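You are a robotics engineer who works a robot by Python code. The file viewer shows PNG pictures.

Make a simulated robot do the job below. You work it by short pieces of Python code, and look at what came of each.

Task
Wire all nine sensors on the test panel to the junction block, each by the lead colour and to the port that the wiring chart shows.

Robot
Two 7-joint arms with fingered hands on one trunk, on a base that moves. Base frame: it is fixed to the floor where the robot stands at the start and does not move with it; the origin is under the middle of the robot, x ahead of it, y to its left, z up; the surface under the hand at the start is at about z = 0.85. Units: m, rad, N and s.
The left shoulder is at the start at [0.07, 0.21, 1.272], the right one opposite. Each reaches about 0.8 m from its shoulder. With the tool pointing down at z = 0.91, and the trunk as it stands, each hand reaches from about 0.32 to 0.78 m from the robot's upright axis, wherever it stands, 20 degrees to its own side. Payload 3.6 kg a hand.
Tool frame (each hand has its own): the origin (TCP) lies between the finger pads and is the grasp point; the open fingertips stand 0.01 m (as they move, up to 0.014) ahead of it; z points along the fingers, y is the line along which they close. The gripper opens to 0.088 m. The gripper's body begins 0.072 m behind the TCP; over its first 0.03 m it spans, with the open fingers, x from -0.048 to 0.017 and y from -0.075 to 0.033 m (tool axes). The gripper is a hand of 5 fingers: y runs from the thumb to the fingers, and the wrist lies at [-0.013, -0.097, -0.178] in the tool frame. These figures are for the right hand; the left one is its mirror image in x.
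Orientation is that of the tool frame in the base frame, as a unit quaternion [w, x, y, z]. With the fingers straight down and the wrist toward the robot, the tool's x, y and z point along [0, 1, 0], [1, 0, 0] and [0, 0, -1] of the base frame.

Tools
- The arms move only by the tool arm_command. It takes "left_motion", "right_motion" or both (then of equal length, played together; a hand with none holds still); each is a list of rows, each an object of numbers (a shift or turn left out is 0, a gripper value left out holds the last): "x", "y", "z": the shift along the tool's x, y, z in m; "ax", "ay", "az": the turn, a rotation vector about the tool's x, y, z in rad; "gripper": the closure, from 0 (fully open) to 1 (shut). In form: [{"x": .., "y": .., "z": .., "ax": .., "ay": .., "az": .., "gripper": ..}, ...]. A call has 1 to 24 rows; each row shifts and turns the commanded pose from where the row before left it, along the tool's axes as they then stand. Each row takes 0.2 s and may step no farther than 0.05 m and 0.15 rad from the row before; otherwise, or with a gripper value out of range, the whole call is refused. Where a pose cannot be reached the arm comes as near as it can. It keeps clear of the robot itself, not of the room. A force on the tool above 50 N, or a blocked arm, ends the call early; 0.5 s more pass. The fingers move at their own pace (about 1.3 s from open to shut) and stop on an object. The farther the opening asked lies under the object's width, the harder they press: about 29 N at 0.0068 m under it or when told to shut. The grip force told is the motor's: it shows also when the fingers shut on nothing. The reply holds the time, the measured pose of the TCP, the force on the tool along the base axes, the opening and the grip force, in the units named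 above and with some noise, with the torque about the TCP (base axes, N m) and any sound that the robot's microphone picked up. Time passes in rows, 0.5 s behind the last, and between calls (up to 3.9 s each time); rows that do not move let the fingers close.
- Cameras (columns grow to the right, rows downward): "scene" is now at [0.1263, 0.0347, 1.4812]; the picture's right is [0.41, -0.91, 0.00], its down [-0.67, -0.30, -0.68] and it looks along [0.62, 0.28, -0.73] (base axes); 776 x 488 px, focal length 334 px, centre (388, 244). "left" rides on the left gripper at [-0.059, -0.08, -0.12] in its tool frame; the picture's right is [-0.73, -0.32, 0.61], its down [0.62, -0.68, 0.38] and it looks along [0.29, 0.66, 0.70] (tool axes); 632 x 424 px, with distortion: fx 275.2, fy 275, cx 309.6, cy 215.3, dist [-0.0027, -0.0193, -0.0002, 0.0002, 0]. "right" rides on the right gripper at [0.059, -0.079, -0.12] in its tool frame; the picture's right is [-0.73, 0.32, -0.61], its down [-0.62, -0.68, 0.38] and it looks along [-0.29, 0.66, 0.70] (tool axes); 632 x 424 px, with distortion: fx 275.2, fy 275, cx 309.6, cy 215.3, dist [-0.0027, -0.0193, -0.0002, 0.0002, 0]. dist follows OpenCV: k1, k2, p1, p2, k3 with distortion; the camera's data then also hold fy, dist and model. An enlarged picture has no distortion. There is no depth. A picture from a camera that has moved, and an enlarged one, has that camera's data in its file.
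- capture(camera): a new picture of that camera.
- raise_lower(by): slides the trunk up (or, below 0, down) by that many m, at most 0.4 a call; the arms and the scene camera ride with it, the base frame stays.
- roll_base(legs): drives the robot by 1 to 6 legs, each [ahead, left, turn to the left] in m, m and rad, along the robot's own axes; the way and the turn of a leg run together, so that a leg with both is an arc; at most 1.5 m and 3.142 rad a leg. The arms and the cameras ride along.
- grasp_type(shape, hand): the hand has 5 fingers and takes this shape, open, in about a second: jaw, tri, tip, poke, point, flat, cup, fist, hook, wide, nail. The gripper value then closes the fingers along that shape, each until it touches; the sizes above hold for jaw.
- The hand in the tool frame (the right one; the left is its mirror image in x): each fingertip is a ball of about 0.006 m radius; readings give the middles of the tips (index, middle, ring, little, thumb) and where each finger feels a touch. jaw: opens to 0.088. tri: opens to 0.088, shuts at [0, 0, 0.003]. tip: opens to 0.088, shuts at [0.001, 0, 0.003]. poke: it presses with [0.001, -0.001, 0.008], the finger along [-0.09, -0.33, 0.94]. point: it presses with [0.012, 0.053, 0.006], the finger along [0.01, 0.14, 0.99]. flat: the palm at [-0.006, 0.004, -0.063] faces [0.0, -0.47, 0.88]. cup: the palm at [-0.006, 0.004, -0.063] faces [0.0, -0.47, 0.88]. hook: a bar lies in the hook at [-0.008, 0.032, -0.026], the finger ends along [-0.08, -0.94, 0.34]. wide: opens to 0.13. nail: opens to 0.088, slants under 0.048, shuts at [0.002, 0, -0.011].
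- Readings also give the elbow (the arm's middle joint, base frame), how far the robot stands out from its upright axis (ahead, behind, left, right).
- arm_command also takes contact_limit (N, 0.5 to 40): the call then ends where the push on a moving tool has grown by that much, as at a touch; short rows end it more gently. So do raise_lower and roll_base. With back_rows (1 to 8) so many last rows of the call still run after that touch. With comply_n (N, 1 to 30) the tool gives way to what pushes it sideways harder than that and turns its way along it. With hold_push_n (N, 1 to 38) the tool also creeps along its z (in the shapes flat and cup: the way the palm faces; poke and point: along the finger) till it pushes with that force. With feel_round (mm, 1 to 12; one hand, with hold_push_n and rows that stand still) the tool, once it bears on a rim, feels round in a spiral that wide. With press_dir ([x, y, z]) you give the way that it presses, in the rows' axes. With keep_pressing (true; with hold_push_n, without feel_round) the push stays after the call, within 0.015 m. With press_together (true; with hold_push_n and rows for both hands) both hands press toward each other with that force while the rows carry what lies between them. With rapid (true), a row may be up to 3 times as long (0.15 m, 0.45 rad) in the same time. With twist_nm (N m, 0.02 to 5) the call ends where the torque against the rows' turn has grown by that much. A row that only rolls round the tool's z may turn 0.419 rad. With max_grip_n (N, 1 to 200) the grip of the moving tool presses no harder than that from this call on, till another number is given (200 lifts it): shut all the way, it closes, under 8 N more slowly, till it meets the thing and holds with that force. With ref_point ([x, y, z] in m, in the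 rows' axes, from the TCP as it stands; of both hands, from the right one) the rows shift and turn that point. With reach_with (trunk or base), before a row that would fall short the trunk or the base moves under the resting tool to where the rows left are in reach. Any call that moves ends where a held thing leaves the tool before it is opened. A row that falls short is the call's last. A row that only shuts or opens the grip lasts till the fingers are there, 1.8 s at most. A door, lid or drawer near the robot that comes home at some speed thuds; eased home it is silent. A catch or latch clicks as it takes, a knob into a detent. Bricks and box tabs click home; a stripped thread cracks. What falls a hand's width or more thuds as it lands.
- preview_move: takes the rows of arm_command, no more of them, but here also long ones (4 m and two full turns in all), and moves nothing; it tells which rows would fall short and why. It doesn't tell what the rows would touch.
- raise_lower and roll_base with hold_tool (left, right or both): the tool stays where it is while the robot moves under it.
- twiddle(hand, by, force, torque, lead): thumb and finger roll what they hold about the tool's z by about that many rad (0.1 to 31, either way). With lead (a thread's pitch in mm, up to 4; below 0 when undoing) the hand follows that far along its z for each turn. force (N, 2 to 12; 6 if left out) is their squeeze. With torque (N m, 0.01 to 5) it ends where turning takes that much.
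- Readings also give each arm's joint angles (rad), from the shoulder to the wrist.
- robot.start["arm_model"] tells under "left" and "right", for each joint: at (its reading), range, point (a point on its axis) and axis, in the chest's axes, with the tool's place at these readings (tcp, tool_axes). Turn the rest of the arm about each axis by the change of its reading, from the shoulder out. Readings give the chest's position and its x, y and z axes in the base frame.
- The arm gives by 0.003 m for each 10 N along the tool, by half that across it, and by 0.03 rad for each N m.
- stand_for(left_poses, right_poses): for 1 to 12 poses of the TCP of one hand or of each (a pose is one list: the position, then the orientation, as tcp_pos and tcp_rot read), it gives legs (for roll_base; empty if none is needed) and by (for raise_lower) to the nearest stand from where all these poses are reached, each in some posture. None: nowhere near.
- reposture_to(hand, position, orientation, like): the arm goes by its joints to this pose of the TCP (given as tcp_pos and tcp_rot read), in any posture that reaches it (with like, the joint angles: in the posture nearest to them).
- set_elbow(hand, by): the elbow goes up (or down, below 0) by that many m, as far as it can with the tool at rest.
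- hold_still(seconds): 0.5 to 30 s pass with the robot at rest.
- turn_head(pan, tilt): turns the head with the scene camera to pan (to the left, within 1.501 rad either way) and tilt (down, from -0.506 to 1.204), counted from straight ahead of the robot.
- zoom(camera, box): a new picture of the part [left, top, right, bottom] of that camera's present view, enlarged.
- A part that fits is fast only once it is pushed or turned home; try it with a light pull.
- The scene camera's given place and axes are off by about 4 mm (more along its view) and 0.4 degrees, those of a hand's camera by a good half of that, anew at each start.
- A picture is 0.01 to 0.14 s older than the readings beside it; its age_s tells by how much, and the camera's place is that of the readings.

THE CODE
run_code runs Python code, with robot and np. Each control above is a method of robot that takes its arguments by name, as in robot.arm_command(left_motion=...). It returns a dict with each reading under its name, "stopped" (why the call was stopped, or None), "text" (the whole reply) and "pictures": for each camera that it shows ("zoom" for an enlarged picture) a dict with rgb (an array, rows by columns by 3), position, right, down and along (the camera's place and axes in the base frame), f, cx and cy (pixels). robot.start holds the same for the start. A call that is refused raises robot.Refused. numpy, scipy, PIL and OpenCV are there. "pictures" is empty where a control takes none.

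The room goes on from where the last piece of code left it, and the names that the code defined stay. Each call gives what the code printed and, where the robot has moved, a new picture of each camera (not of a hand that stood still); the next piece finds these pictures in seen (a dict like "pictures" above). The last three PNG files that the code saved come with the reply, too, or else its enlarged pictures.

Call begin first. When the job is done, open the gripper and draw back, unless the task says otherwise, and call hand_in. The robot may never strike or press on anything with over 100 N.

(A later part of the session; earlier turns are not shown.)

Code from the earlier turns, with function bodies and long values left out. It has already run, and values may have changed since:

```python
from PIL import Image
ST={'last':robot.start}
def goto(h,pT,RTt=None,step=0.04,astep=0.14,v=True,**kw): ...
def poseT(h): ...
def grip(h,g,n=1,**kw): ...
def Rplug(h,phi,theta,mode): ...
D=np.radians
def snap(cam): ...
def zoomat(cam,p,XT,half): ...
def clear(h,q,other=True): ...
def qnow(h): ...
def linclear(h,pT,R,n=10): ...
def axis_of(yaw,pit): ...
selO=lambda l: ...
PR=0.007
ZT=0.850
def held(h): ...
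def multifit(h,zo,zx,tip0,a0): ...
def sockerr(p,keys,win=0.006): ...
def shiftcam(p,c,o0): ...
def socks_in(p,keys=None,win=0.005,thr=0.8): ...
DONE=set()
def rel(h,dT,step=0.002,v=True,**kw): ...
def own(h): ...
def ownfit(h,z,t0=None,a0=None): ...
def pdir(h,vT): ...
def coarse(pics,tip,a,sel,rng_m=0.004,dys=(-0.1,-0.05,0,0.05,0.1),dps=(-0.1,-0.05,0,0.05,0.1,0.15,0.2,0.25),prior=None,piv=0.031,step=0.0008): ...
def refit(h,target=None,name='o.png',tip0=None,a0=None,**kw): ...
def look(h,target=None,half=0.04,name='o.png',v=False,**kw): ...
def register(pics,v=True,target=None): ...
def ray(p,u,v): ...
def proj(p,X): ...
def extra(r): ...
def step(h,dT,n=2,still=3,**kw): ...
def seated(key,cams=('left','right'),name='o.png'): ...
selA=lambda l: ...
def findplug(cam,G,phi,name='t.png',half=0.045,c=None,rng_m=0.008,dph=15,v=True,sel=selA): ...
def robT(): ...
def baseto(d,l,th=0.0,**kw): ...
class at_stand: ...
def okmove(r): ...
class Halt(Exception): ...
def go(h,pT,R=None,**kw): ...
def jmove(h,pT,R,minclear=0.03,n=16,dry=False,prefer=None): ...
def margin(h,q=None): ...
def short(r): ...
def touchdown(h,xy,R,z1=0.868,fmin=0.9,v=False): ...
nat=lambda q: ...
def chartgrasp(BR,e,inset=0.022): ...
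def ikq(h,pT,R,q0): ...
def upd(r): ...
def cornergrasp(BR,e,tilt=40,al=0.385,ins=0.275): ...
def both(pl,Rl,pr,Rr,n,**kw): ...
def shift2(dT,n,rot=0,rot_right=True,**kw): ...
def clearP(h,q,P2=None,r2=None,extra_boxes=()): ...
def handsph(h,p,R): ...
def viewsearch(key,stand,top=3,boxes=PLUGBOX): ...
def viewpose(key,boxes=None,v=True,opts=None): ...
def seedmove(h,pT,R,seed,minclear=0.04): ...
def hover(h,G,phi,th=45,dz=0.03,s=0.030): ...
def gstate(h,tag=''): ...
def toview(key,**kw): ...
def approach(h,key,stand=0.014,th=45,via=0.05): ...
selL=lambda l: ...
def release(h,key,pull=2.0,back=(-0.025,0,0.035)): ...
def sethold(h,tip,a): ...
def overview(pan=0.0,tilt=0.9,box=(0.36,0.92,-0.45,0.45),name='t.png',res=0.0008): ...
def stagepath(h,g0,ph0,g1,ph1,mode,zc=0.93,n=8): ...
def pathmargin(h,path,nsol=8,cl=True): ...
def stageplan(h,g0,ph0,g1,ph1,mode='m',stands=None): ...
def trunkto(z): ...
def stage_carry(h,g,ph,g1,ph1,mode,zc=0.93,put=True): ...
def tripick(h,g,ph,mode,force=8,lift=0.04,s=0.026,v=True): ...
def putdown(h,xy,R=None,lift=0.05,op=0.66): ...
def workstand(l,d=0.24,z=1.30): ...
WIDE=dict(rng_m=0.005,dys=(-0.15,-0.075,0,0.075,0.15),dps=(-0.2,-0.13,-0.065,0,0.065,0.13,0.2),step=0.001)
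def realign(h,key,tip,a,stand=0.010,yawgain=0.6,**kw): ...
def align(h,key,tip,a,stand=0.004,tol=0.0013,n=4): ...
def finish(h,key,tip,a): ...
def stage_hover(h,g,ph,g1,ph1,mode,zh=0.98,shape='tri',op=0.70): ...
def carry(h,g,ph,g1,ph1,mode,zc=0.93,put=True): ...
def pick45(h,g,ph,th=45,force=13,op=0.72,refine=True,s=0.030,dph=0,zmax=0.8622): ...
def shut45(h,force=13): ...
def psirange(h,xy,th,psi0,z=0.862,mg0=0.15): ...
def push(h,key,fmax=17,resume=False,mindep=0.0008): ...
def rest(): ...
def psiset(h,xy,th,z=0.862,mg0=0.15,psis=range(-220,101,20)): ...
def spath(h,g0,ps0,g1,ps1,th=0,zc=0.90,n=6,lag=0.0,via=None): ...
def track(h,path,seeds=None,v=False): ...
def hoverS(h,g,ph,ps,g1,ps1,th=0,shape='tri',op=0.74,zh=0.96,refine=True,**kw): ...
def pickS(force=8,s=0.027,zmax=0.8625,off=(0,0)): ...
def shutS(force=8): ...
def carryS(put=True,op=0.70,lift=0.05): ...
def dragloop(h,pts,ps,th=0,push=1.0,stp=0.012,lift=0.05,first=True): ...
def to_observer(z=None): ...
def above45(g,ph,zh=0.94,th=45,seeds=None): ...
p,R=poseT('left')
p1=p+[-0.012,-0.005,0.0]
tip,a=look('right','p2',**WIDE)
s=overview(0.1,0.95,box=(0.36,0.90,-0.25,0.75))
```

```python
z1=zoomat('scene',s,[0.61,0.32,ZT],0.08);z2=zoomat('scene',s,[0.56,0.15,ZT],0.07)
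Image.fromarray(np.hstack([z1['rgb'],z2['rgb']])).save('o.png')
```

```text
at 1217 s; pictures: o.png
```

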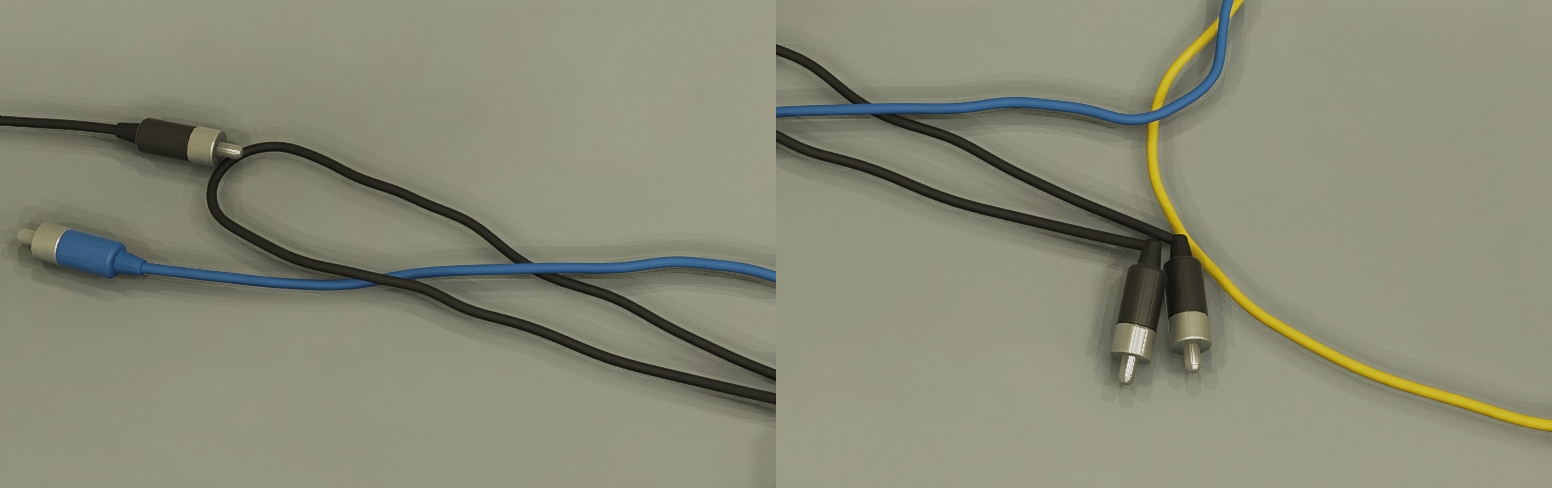

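```python
gD2,pD2=findplug('scene',(0.535,0.158),175,c=s,name='t1.png',rng_m=0.005,dph=9)
gD1,pD1=findplug('scene',(0.54,0.141),-171,c=s,name='t2.png',rng_m=0.005,dph=9)
for g_,p_ in ((gD2,pD2),(gD1,pD1)): print('tip',(g_+axis_of(D(p_),0)[:2]*0.03).round(4),'tail',(g_-axis_of(D(p_),0)[:2]*0.023).round(4))
print(ST['last']['right_fingertips'],ST['last']['right_shape'])
for st in [(0.10,0.145,1.33),(0.10,0.145,1.37),(0.05,0.145,1.33)]:
    with at_stand(*st): print(st,track('right',spath('right',(0.51,0.17),-10,(0.53,0.21),-10,zc=0.862,n=2))[:3])
for st in [(0.03,-0.08,1.35),(0.08,-0.08,1.35),(0.12,-0.08,1.37)]:
    with at_stand(*st): print(st,track('left',spath('left',(0.54,0.18),125,(0.68,0.27),35))[:3])
```

```text
plug scene [0.5324 0.1572 0.857 ] 172.4 score 0.44 155 0.79
plug scene [0.5391 0.1423 0.857 ] -170.4 score 0.46 159 0.74
tip [0.5026 0.1611] tail [0.5552 0.1542]
tip [0.5095 0.1373] tail [0.5618 0.1461]
[[-0.0003, 0.0206, 0.0037], [-0.0071, -0.0028, -0.0397], [-0.0208, -0.0058, -0.047], [-0.031, -0.0071, -0.0523], [0.0004, -0.0215, 0.0022]] tip
(0.1, 0.145, 1.33) (0.56, array([ 0.73,  0.47, -1.32,  1.66,  1.03, -0.85, -0.35]), (0.036, 'table'))
(0.1, 0.145, 1.37) (0.6, array([ 0.63,  0.42, -1.27,  1.53,  1.02, -0.81, -0.47]), (0.036, 'table'))
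(0.05, 0.145, 1.33) (0.57, array([ 0.8 ,  0.39, -1.3 ,  1.45,  1.19, -0.84, -0.52]), (0.036, 'table'))
(0.03, -0.08, 1.35) (-0.81, array([ 0.11,  0.03, -0.02,  1.63, -0.35, -1.23,  0.66]), (0.036, 'table'))
(0.08, -0.08, 1.35) (-0.3, array([ 0.09,  0.54, -0.5 ,  1.82, -0.08, -1.37,  1.21]), (0.036, 'table'))
(0.12, -0.08, 1.37) (0.17, array([-0.18,  0.06, -0.03,  1.88, -0.35, -1.19,  0.71]), (0.026, 'chart'))
at 1217 s; pictures: t1.png, t2.png
```

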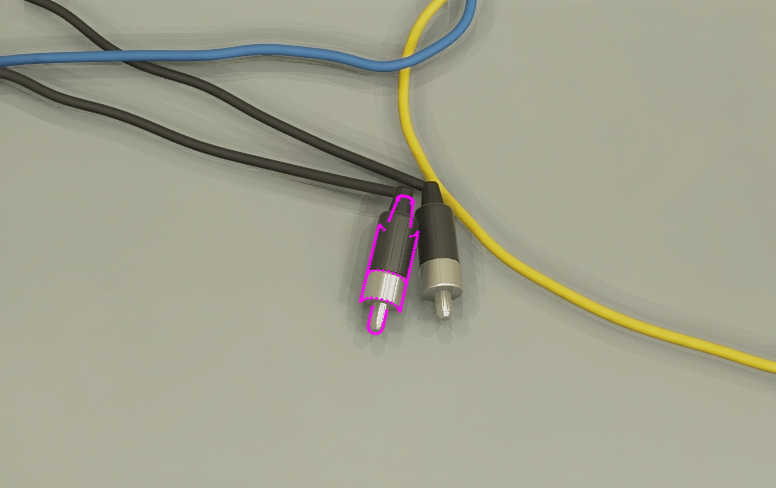

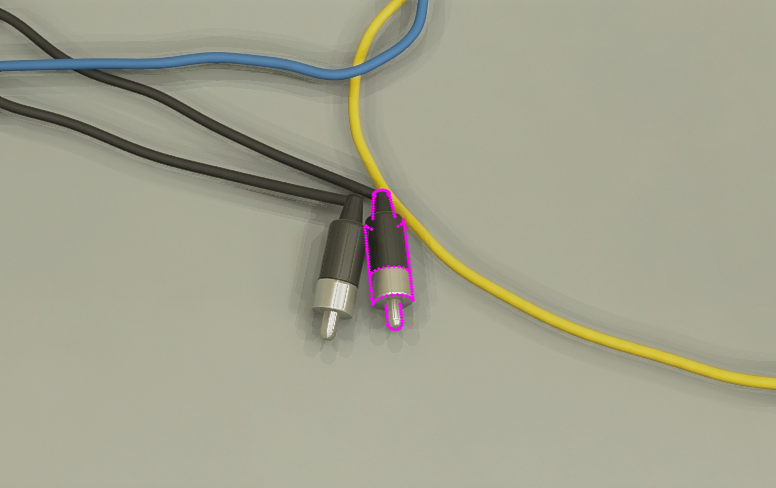

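```python
trunkto(1.37)
R=Rplug('right',D(0),0,'m');grip('right',0.70,1)
mg,q0,cm,qs=track('right',spath('right',(0.505,0.17),0,(0.53,0.21),0,zc=0.862,n=2));print(mg,q0,cm)
seedmove('right',[0.505,0.17,0.95],R,q0,minclear=0.03)
th_=np.array(ST['last']['right_fingertips'][4]);o=-(R@th_)[:2];print(o)
pts=[np.array(x)+o for x in [(0.503,0.148),(0.507,0.156),(0.5147,0.163),(0.522,0.179)]]
go('right',np.r_[pts[0],0.89],R);p=touchdown('right',pts[0],R,fmin=0.8);print(p.round(4),pts[0],ST['last'].get('right_touch'))
for q in pts[1:]:
    r=goto('right',np.r_[q,p[2]+0.0012],R,step=0.003,contact_limit=4,v=False);print(poseT('right')[0].round(4),r['stopped'])
p=poseT('right')[0];go('right',p+[-0.003,-0.003,0.035],R,step=0.008);upd(robot.hold_still(seconds=0.5))
c=snap('right');z=zoomat('right',c,[0.54,0.17,ZT+PR],0.06);Image.fromarray(z['rgb']).save('o.png')
```

```text
trunk 1.3688 None
0.58 [ 0.69  0.42 -1.33  1.51  1.19 -0.84 -0.69] (0.036, 'table')
seedmove right [ 0.81  0.48 -1.37  1.67  1.2  -0.89 -0.53] 0.0 0.52 (0.124, 'table')
  -> [ 0.77  0.48 -1.33  1.68  1.18 -0.92 -0.55] None
[-0.0001  0.0205]
[0.503  0.1689 0.8585] [0.5029 0.1685] [None, None, None, None, [0.0041, -0.0216, 0.0107]]
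[0.5029 0.1685 0.859 ] stopped in row 2 (right hand): the held thing left the tool; the commanded pose is now the measured one
[0.5149 0.184  0.86  ] None
[0.5217 0.1981 0.8601] None
at 1237 s; pictures: scene, right, left, o.png
```

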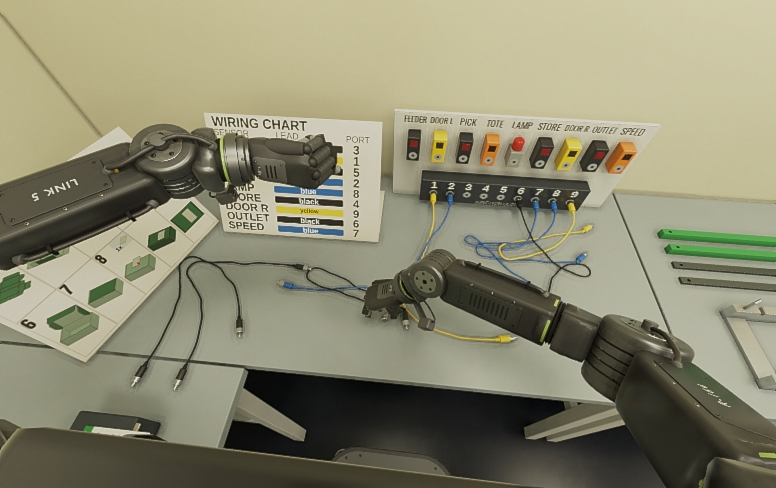

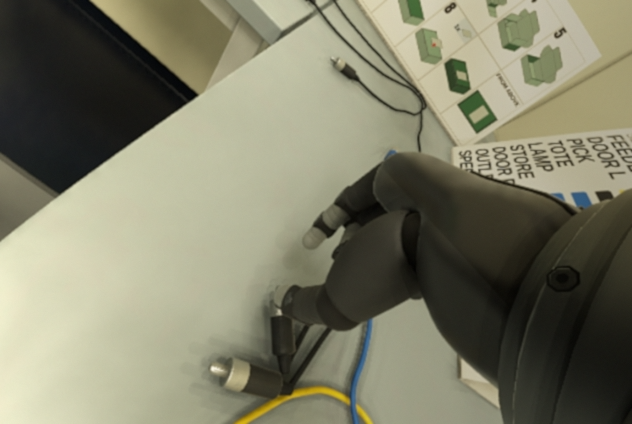

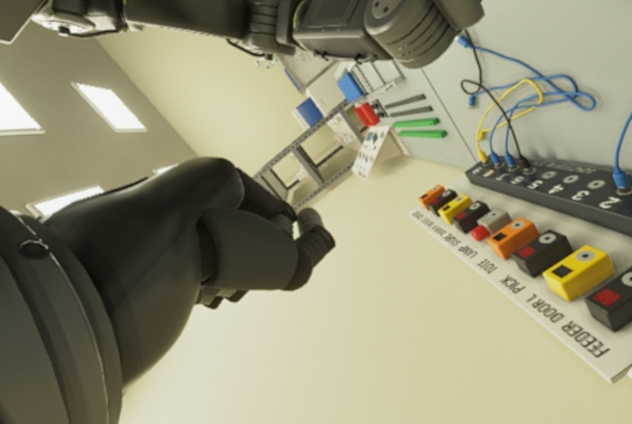

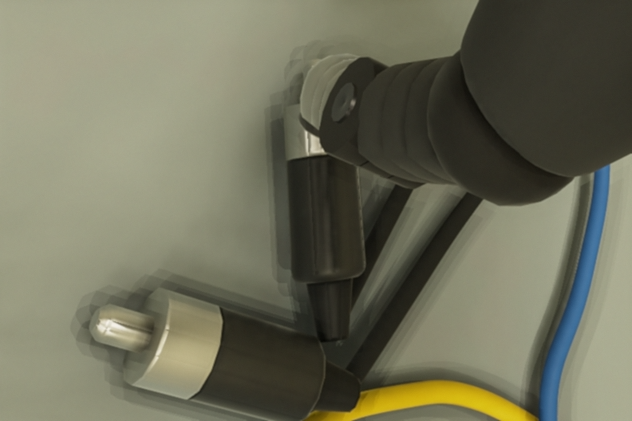

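```python
p,R=poseT('right');go('right',p+[0,0,0.08],R);go('right',[0.58,-0.22,1.10],Rplug('right',0,D(30),'m'),step=0.035)
s=overview(0.1,0.95,box=(0.42,0.78,-0.1,0.5),name='t2.png',res=0.0005)
gD2,pD2=findplug('scene',(0.543,0.175),120,c=s,name='t1.png',rng_m=0.008,dph=18)
```

```text
plug scene [0.5413 0.1709 0.857 ] 120.8 score 0.52 154 0.71
at 1241 s; pictures: scene, right, t2.png, t1.png
```

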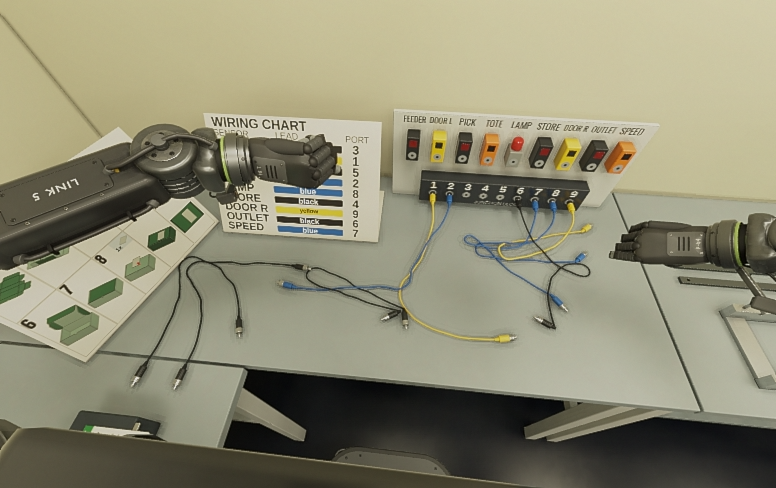

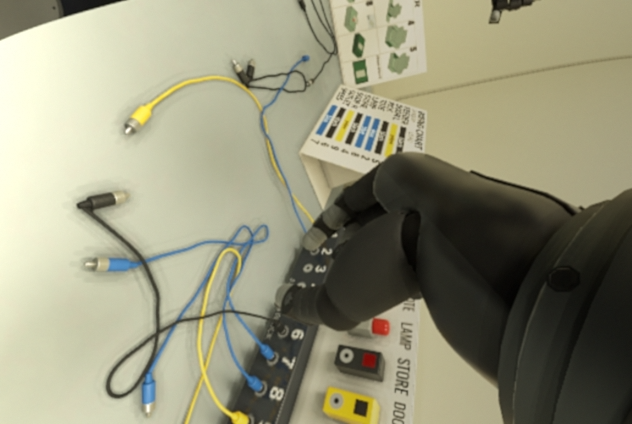

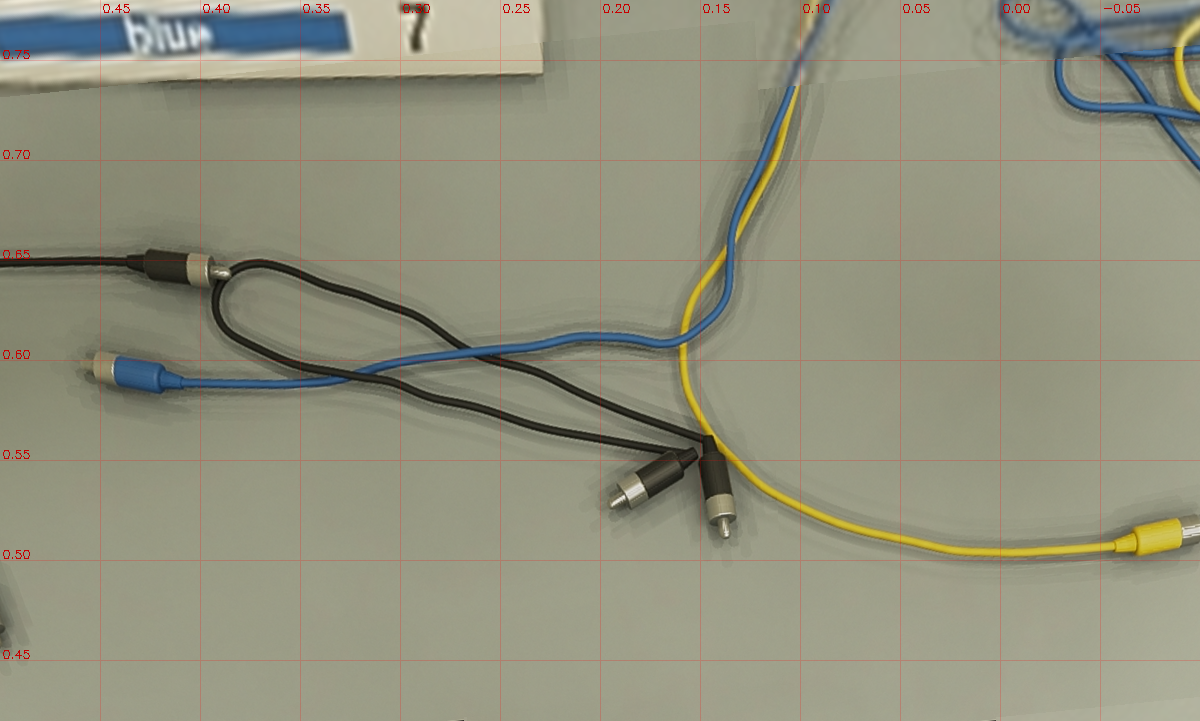

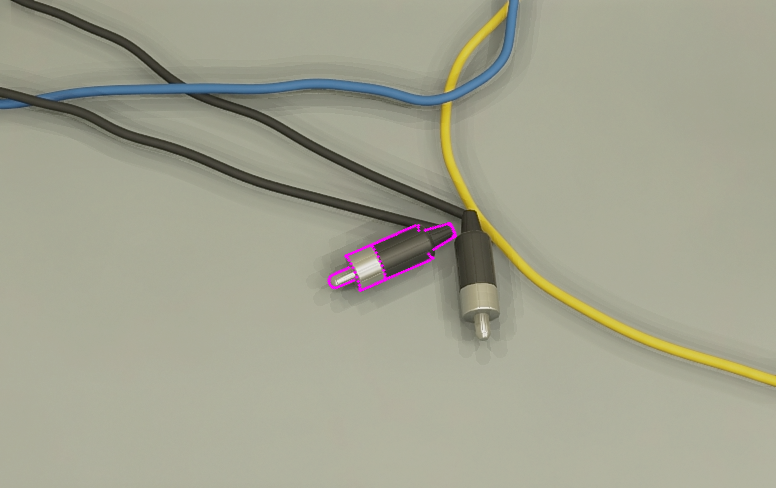

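```python
for st in [(0.10,-0.08,1.37),(0.13,-0.08,1.37),(0.16,-0.08,1.37)]:
    with at_stand(*st): print(st,track('left',spath('left',gD2,pD2,(0.675,0.19),25))[:3],clear('right',qnow('right')))
baseto(0.13,-0.08)
hoverS('left',gD2,pD2,pD2,(0.675,0.19),25,op=0.77,shape='tip')
```

```text
(0.1, -0.08, 1.37) (0.16, array([-0.12,  0.1 , -0.07,  1.83, -0.3 , -1.18,  0.69]), (0.036, 'table')) (0.191, 'nbr')
(0.13, -0.08, 1.37) (0.22, array([-0.22,  0.1 , -0.07,  1.92, -0.31, -1.18,  0.69]), (0.036, 'table')) (0.191, 'nbr')
(0.16, -0.08, 1.37) (0.23, array([-0.32,  0.11, -0.07,  2.  , -0.32, -1.16,  0.71]), (0.036, 'table')) (0.191, 'nbr')
base [ 0.1318 -0.0826  0.007 ] None {}
plan 0.22 [-0.23  0.11 -0.07  1.94 -0.3  -1.18  0.69] (0.036, 'table')
seedmove left [-0.2  -0.03  0.02  2.12 -0.32 -1.35  0.48] 0.0 0.06 (0.134, 'table')
  -> [-0.21  0.02 -0.01  2.14 -0.31 -1.36  0.52] None
[-0.23  0.12 -0.09  1.93 -0.32 -1.18  0.72]
plug left [0.5433 0.1693 0.857 ] 122.6 score 0.33 120 0.74
at 1251 s; pictures: scene, right, left, t.png
```

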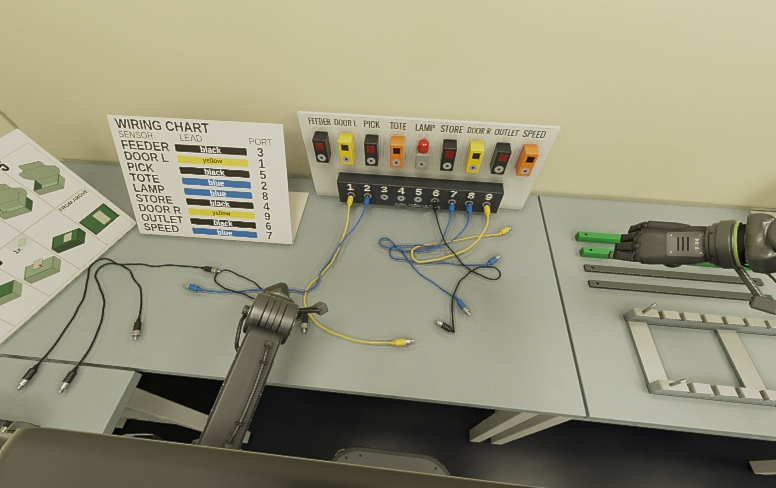

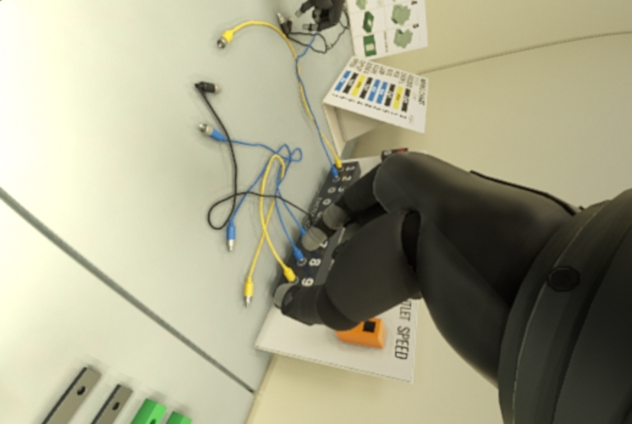

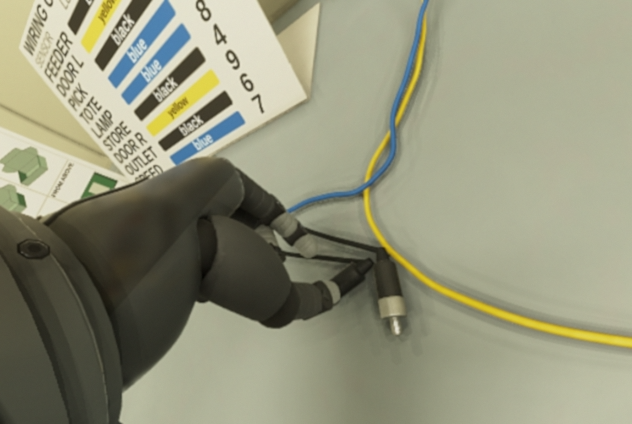

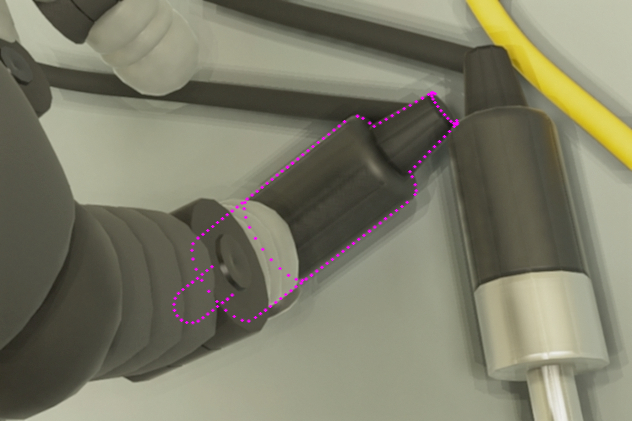

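```python
pickS(s=0.021,off=(-0.0012,-0.0007),force=9);carryS()
p,R=poseT('left');go('left',p+[-0.05,0.10,0.10],R)
s=overview(0.3,0.95,box=(0.36,0.90,-0.25,0.75))
```

```text
down [0.5354 0.1773 0.8601] [-1.8  1.1] [[-0.0025, 0.0178, 0.0095], None, None, None, None]
shut z 0.86 w 0.0093 g 8.9 tips [-0.0011, 0.0103, 0.0028] [-0.0005, -0.0105, 0.0023] touch [-0.0016, 0.0066, 0.0038] [0.0001, -0.0069, 0.0012]
lift z 0.8692 w 0.0093 g 8.8 tips [-0.0011, 0.0103, 0.0028] [0.0008, -0.0105, 0.0021] touch [-0.0005, 0.0073, 0.0031] [-0.0001, -0.0066, 0.0017]
carried [ 0.57  0.6  -0.6   1.01  1.42 -1.09 -1.26] 0.0093
put at [0.676 0.189 0.859]
at 1280 s; pictures: scene, left, t.png
```

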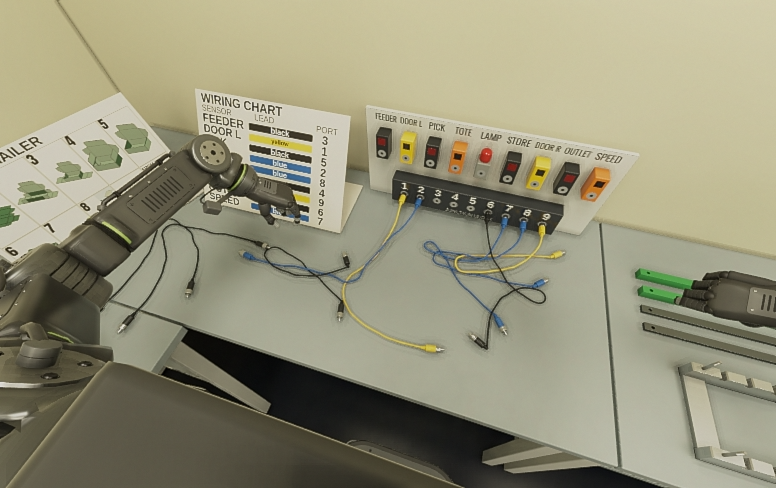

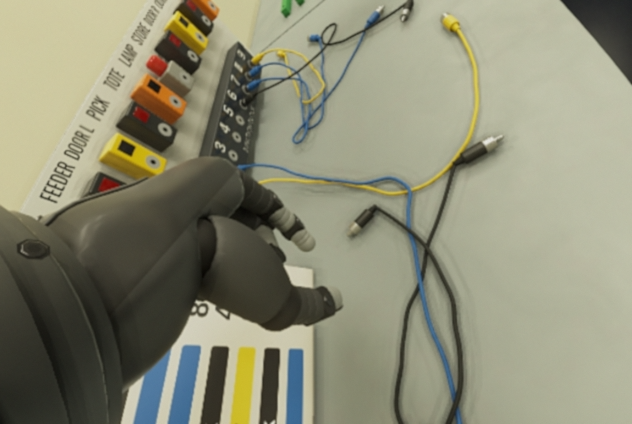

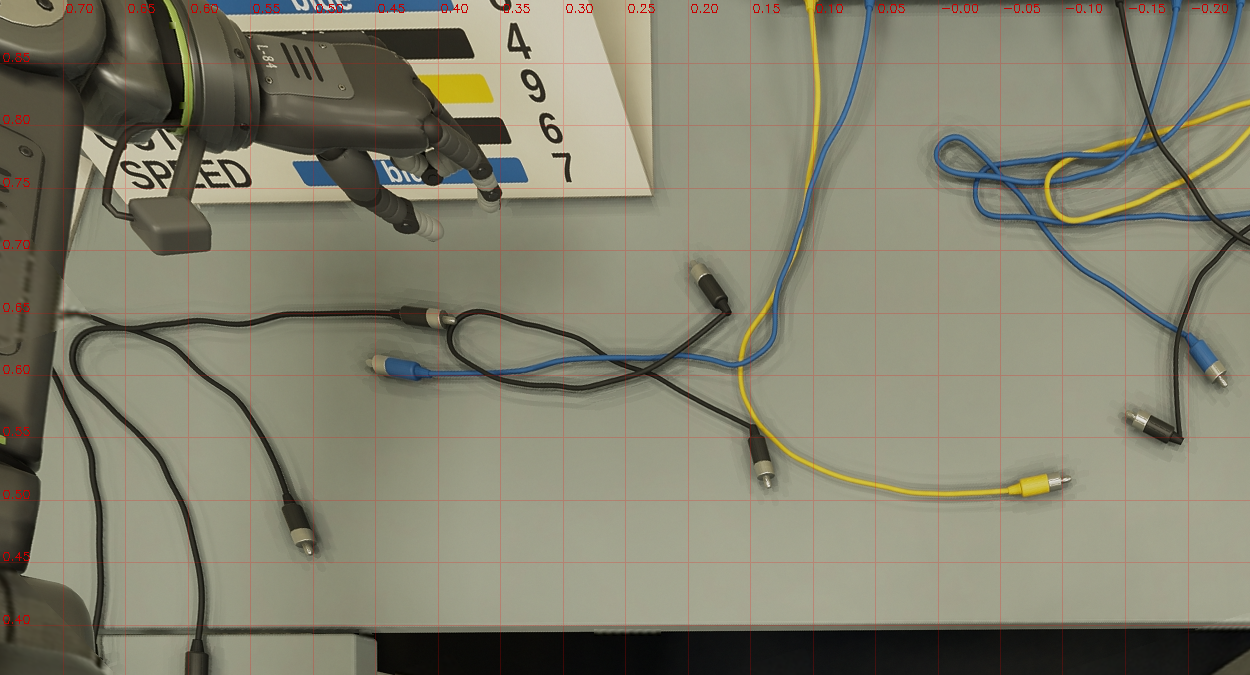

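```python
gC2,pC2=findplug('scene',(0.605,0.432),80,c=s,name=None)
for st in [(0.06,0.05,1.37),(0.06,0.12,1.37),(0.10,0.08,1.37)]:
    with at_stand(*st): print(st,track('left',spath('left',gC2,pC2,(0.485,0.27),45,via=(0.49,0.42),zc=0.88))[:3])
baseto(0.07,0.10)
hoverS('left',gC2,pC2,pC2,(0.485,0.27),45,op=0.76,shape='tri',via=(0.49,0.42),zc=0.88)
```

```text
plug scene [0.6035 0.4255 0.857 ] 79.5 score 0.37 159 0.92
(0.06, 0.05, 1.37) (0.83, array([ 0.94,  0.98, -1.62,  1.22,  1.14, -0.28,  0.36]), (0.036, 'table'))
(0.06, 0.12, 1.37) (0.78, array([ 0.79,  0.91, -1.38,  1.36,  0.74, -0.48,  0.66]), (0.036, 'table'))
(0.1, 0.08, 1.37) (0.68, array([ 0.74,  1.06, -1.4 ,  1.46,  0.71, -0.4 ,  0.7 ]), (0.036, 'table'))
base [0.0725 0.1033 0.002 ] None {}
plan 0.75 [ 0.78  0.97 -1.4   1.39  0.75 -0.43  0.65] (0.036, 'table')
seedmove left [ 0.8   1.08 -1.29  1.59  0.82 -0.6   0.6 ] 0.0 0.82 (0.134, 'table')
  -> [ 0.76  1.07 -1.24  1.6   0.81 -0.61  0.59] None
[ 0.67  0.95 -1.24  1.41  0.73 -0.48  0.59]
plug left [0.6031 0.4243 0.857 ] 80.2 score 0.35 116 0.81
at 1289 s; pictures: scene, right, left, t.png
```

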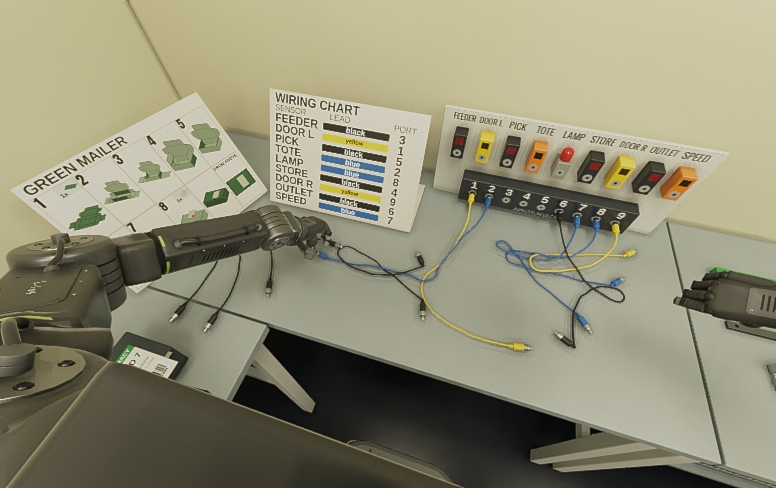

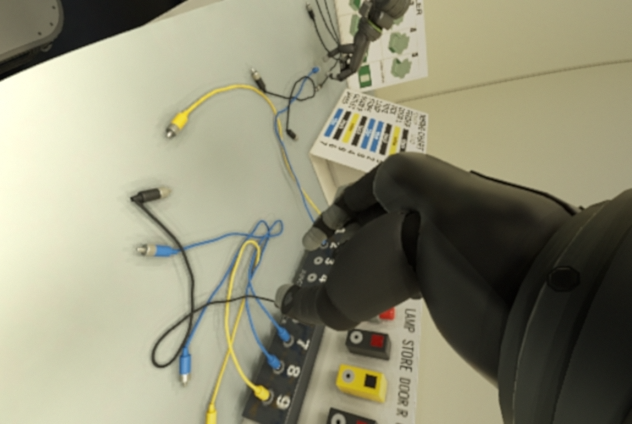

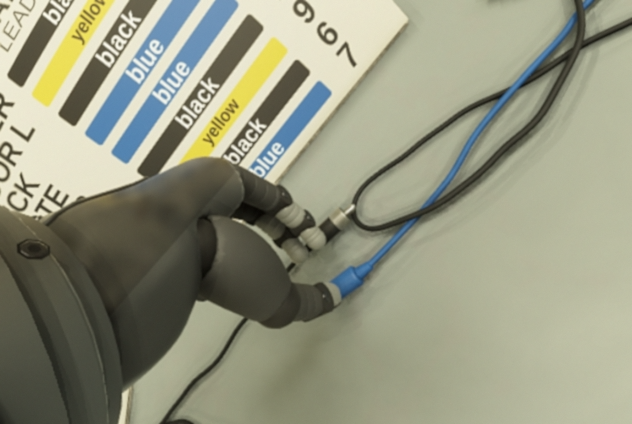

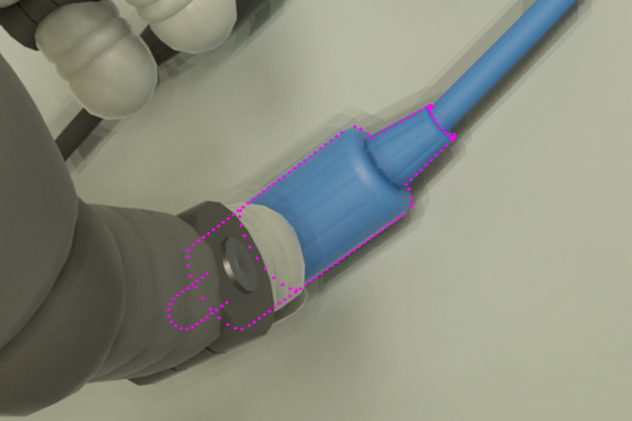

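```python
ST['sg']['kw']['zc']=0.871
pickS(s=0.026);carryS()
p,R=poseT('left');go('left',p+[0.03,0.12,0.12],R)
s=overview(0.1,0.95,box=(0.36,0.90,-0.25,0.75))
```

```text
down [0.6037 0.4293 0.8604] [-0.1  1. ] [None, None, None, None, [-0.0027, -0.0203, 0.0096]]
shut z 0.8594 w 0.0097 g 8.5 tips [-0.0076, 0.0116, 0.0027] [-0.0004, -0.0114, 0.0025] touch [-0.0071, 0.0077, 0.0053] [0.0, -0.0073, 0.0033]
lift z 0.8699 w 0.0092 g 8.2 tips [-0.0076, 0.0116, 0.0027] [-0.0004, -0.0114, 0.0025] touch [-0.008, 0.0068, 0.0033] [-0.0004, -0.0069, 0.0017]
carried [ 0.58  0.92 -1.39  1.74  0.63 -0.47  0.32] 0.0087
put at [0.485 0.268 0.86 ]
at 1317 s; pictures: scene, left, t.png
```

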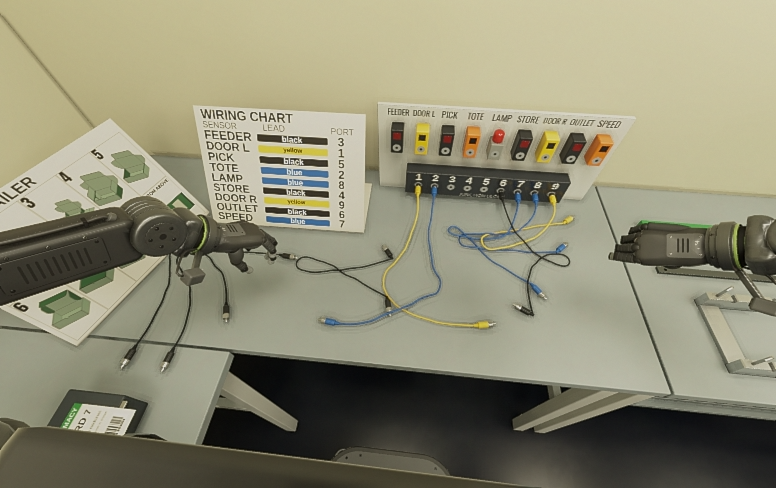

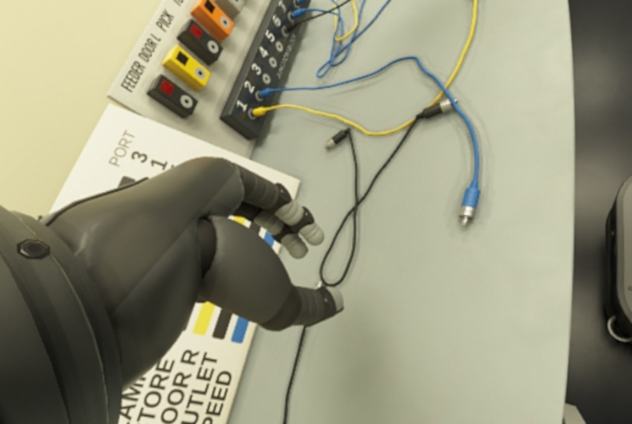

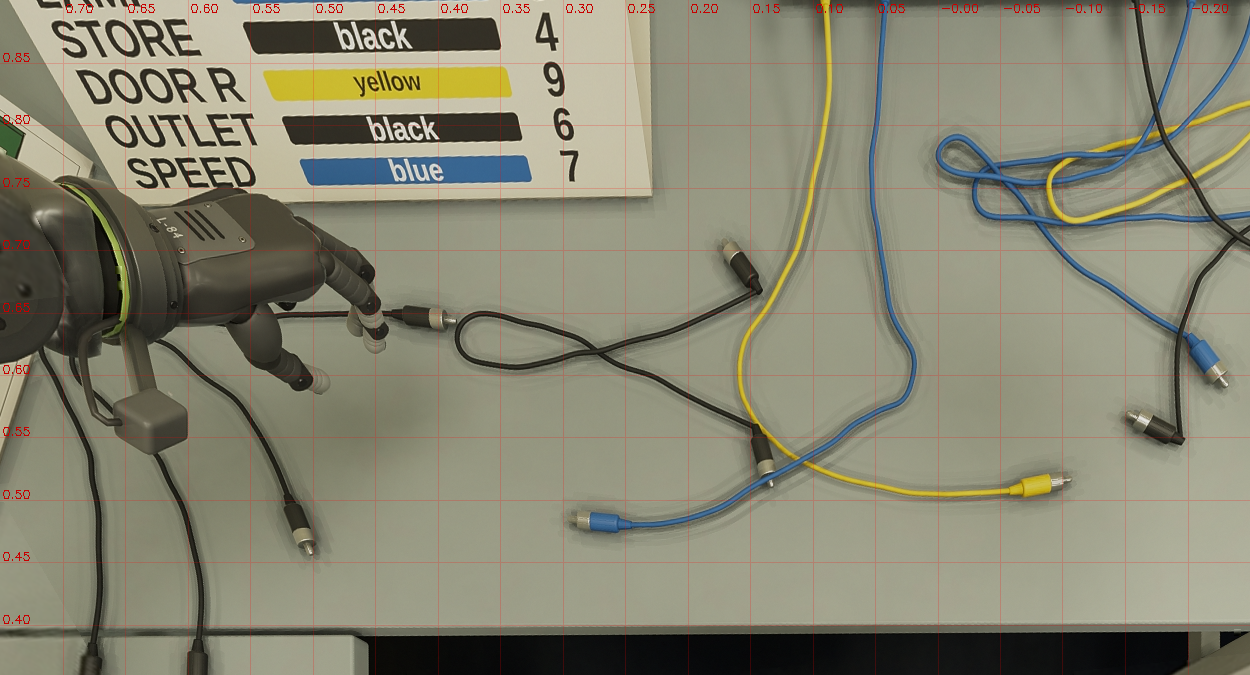

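```python
gD2,pD2=findplug('scene',(0.686,0.159),33,c=s,name=None)
to_observer();trunkto(1.30);baseto(0.22,0.11)
above45(gD2,pD2);pick45('right',gD2,pD2)
```

```text
plug scene [0.6824 0.1545 0.857 ] 35.9 score 0.53 160 0.93
seedmove left [ 0.78  1.2  -0.87  1.85 -0.45  0.98 -0.27] 0.0 0.43 (0.215, 'table')
  -> [ 0.81  1.22 -0.92  1.87 -0.44  0.96 -0.29] None
trunk 1.3031 None
base [0.2186 0.1082 0.012 ] None {}
pick plan 0.8 [ 1.13  0.57 -1.74  1.71 -1.5   0.32  1.51] (0.024, 'table')
[ 0.75  0.56 -1.24  1.73  1.39 -0.65 -1.66] (0.102, 'table')
plug right [0.6835 0.1523 0.857 ] 35.2 score 0.39 140 0.86
down [0.6824 0.149  0.8595] [ 0.7 -2.1] [None, [0.0017, -0.0221, 0.0105]]
shut z 0.8636 w 0.0084 g 12.7 tips [0.0046, 0.0099, 0.0034] [-0.004, -0.0078, 0.0019] touch [0.0061, 0.0091, 0.007] [-0.0021, -0.0034, 0.0018]
lift z 0.8702 w 0.0083 g 6.1 tips [0.0007, 0.0105, 0.0024] [-0.0019, -0.0097, 0.002] touch [-0.0006, 0.0078, 0.0025] [-0.0008, -0.0065, 0.0012]
at 1342 s; pictures: scene, right, left, t.png
```

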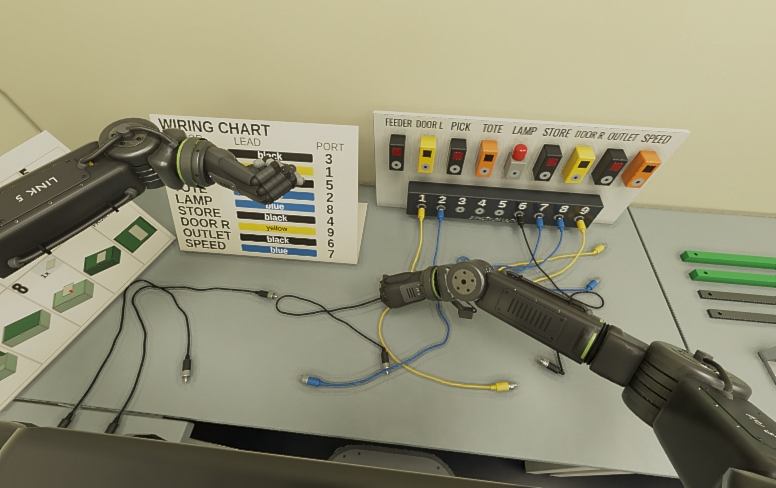

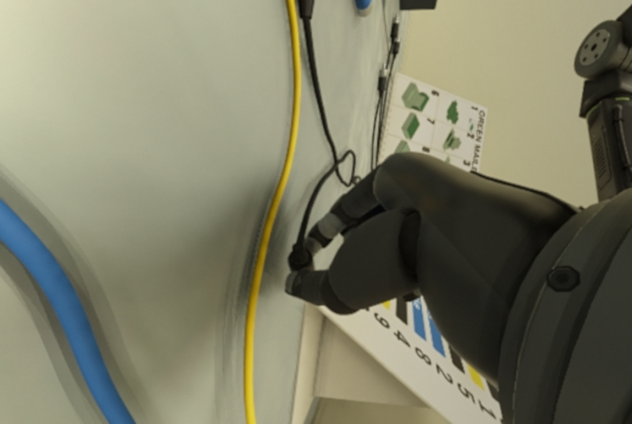

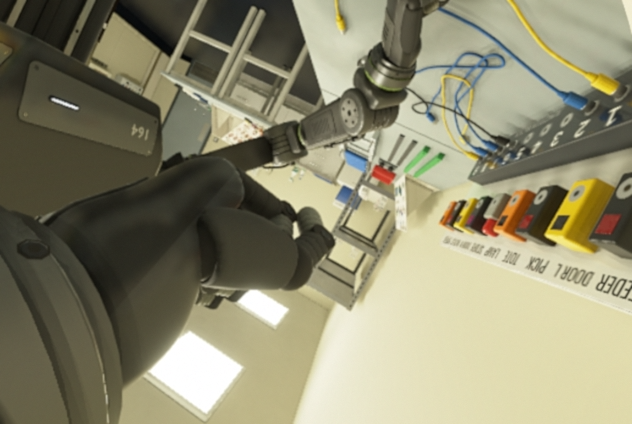

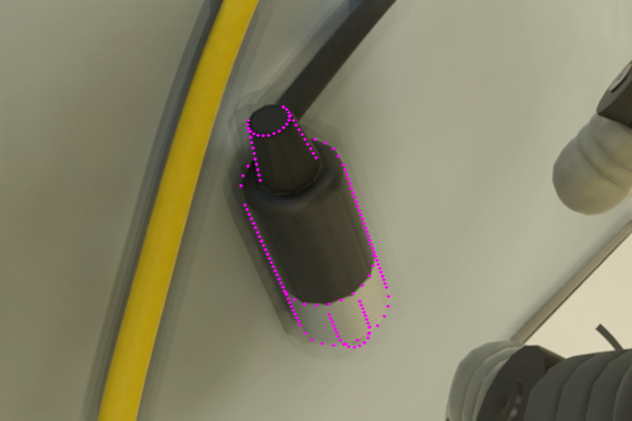

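```python
R=Rplug('right',0,D(45),'m');p,R0=poseT('right')
go('right',[p[0],p[1],0.95],R0,step=0.012);go('right',[0.75,-0.08,0.96],R,step=0.014);gstate('right')
approach('right','p5',stand=0.016);print(qnow('right').round(2))
toview('p5')
upd(robot.hold_still(seconds=1.0));tip,a=look('right','p5',**WIDE)
```

```text
z 0.9614 w 0.0083 g 5.9 tips [0.0007, 0.0105, 0.0024] [-0.0019, -0.0097, 0.002] touch [-0.0005, 0.0079, 0.0031] [-0.0015, -0.0065, 0.002]
at p5 z 0.9079 w 0.0083 g 5.7 tips [0.0007, 0.0105, 0.0024] [-0.0019, -0.0097, 0.002] touch [0.0008, 0.0078, 0.003] [-0.0002, -0.0063, 0.0022]
[ 0.7   0.73 -0.99  1.29  1.65 -0.49 -1.84]
view p5 (0.09, 0.24, 0.07) (480, 180) 120 [ 0.796 -0.003  1.009] [ 0.8  0.2 -1.1  1.  -0.8  0.8 -0.5] 0.59 (0.042, 'chart')
fit s=0.45 yaw,pitch [ 2.3 -1.4] 149 0.65 moved [3.1 1.5 1.6]
tip-socket mm [-13.2   0.4   0.8]
at 1357 s; pictures: scene, right, left, o.png
```

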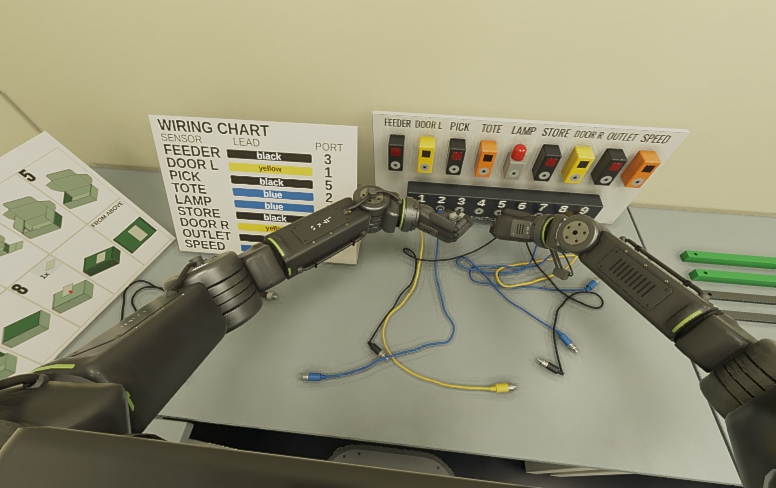

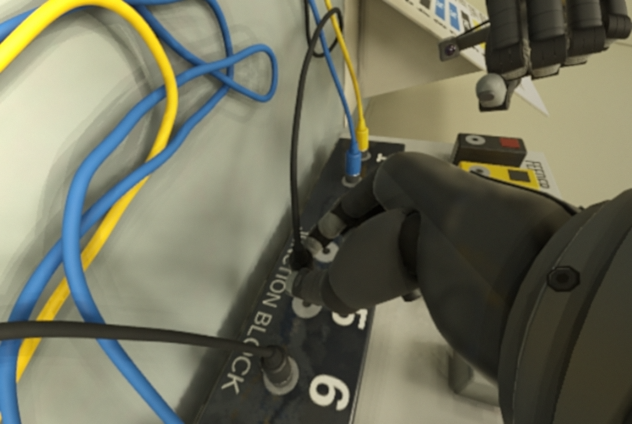

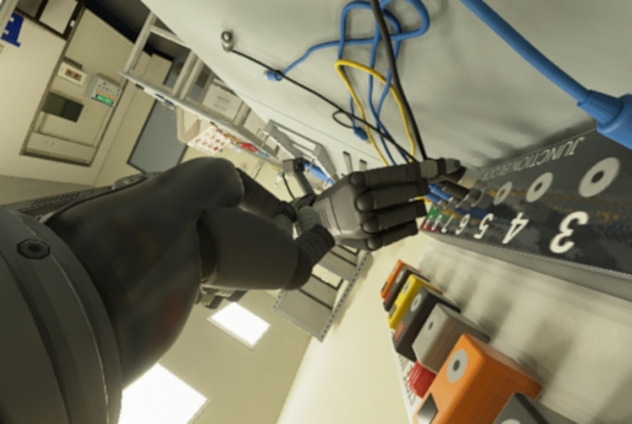

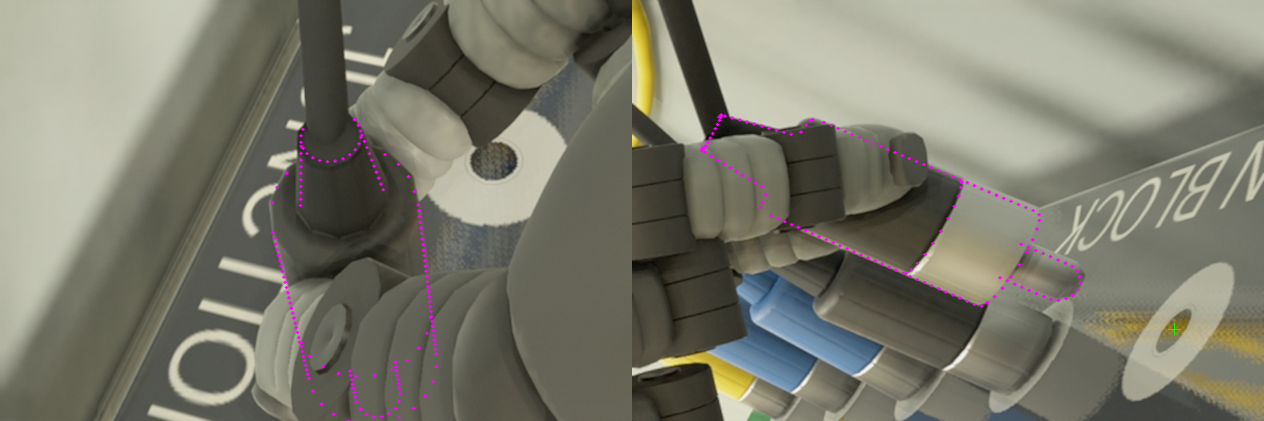

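```python
finish('right','p5',tip,a)
if 'p5' in DONE:
    rest();baseto(0.10,0.145);s=overview(0.1,0.95,box=(0.33,0.90,-0.25,0.78))
    import os;os.remove('o.png');os.remove('o1.png')
```

```text
fit s=0.53 yaw,pitch [ 3.9 -1.4] 147 0.6 moved [-0.4  0.9 -0.1]
tip-socket mm [-3.7  1.2  0.4]
fit s=0.51 yaw,pitch [ 0.9 -5.4] 146 0.6 moved [-1.9  0.7 -1.9]
tip-socket mm [ 5.6 -0.7 -0.9]
fit s=0.28 yaw,pitch [ 4.8 -3. ] 111 0.66 moved [-3.9  2.6 -2.2]
tip-socket mm [ 5.3  4.3 -3.8]
push [(0.8, -1.9, 5.4), (5.3, -2.1, 12.9), (6.0, -4.2, 13.0), (7.5, -5.1, 13.0), (5.0, -7.3, 13.6), (7.8, -5.7, 12.9), (9.2, -10.1, 13.0), (7.3, -9.1, 12.7, 'snap')] Flat [ 0.3 -0.5] snap True
pull [[-3.5, -0.1, -0.9], [0.2, -0.1, -2.6], [3.1, -0.0, -2.5]] None
seated p5 depth mm [ 9.7 -0.2 -0.2] [ 1.9 -3.4] 251 0.56
base [0.103  0.1451 0.01  ] None {}
at 1390 s; pictures: scene, right, left, o2.png, t.png
```

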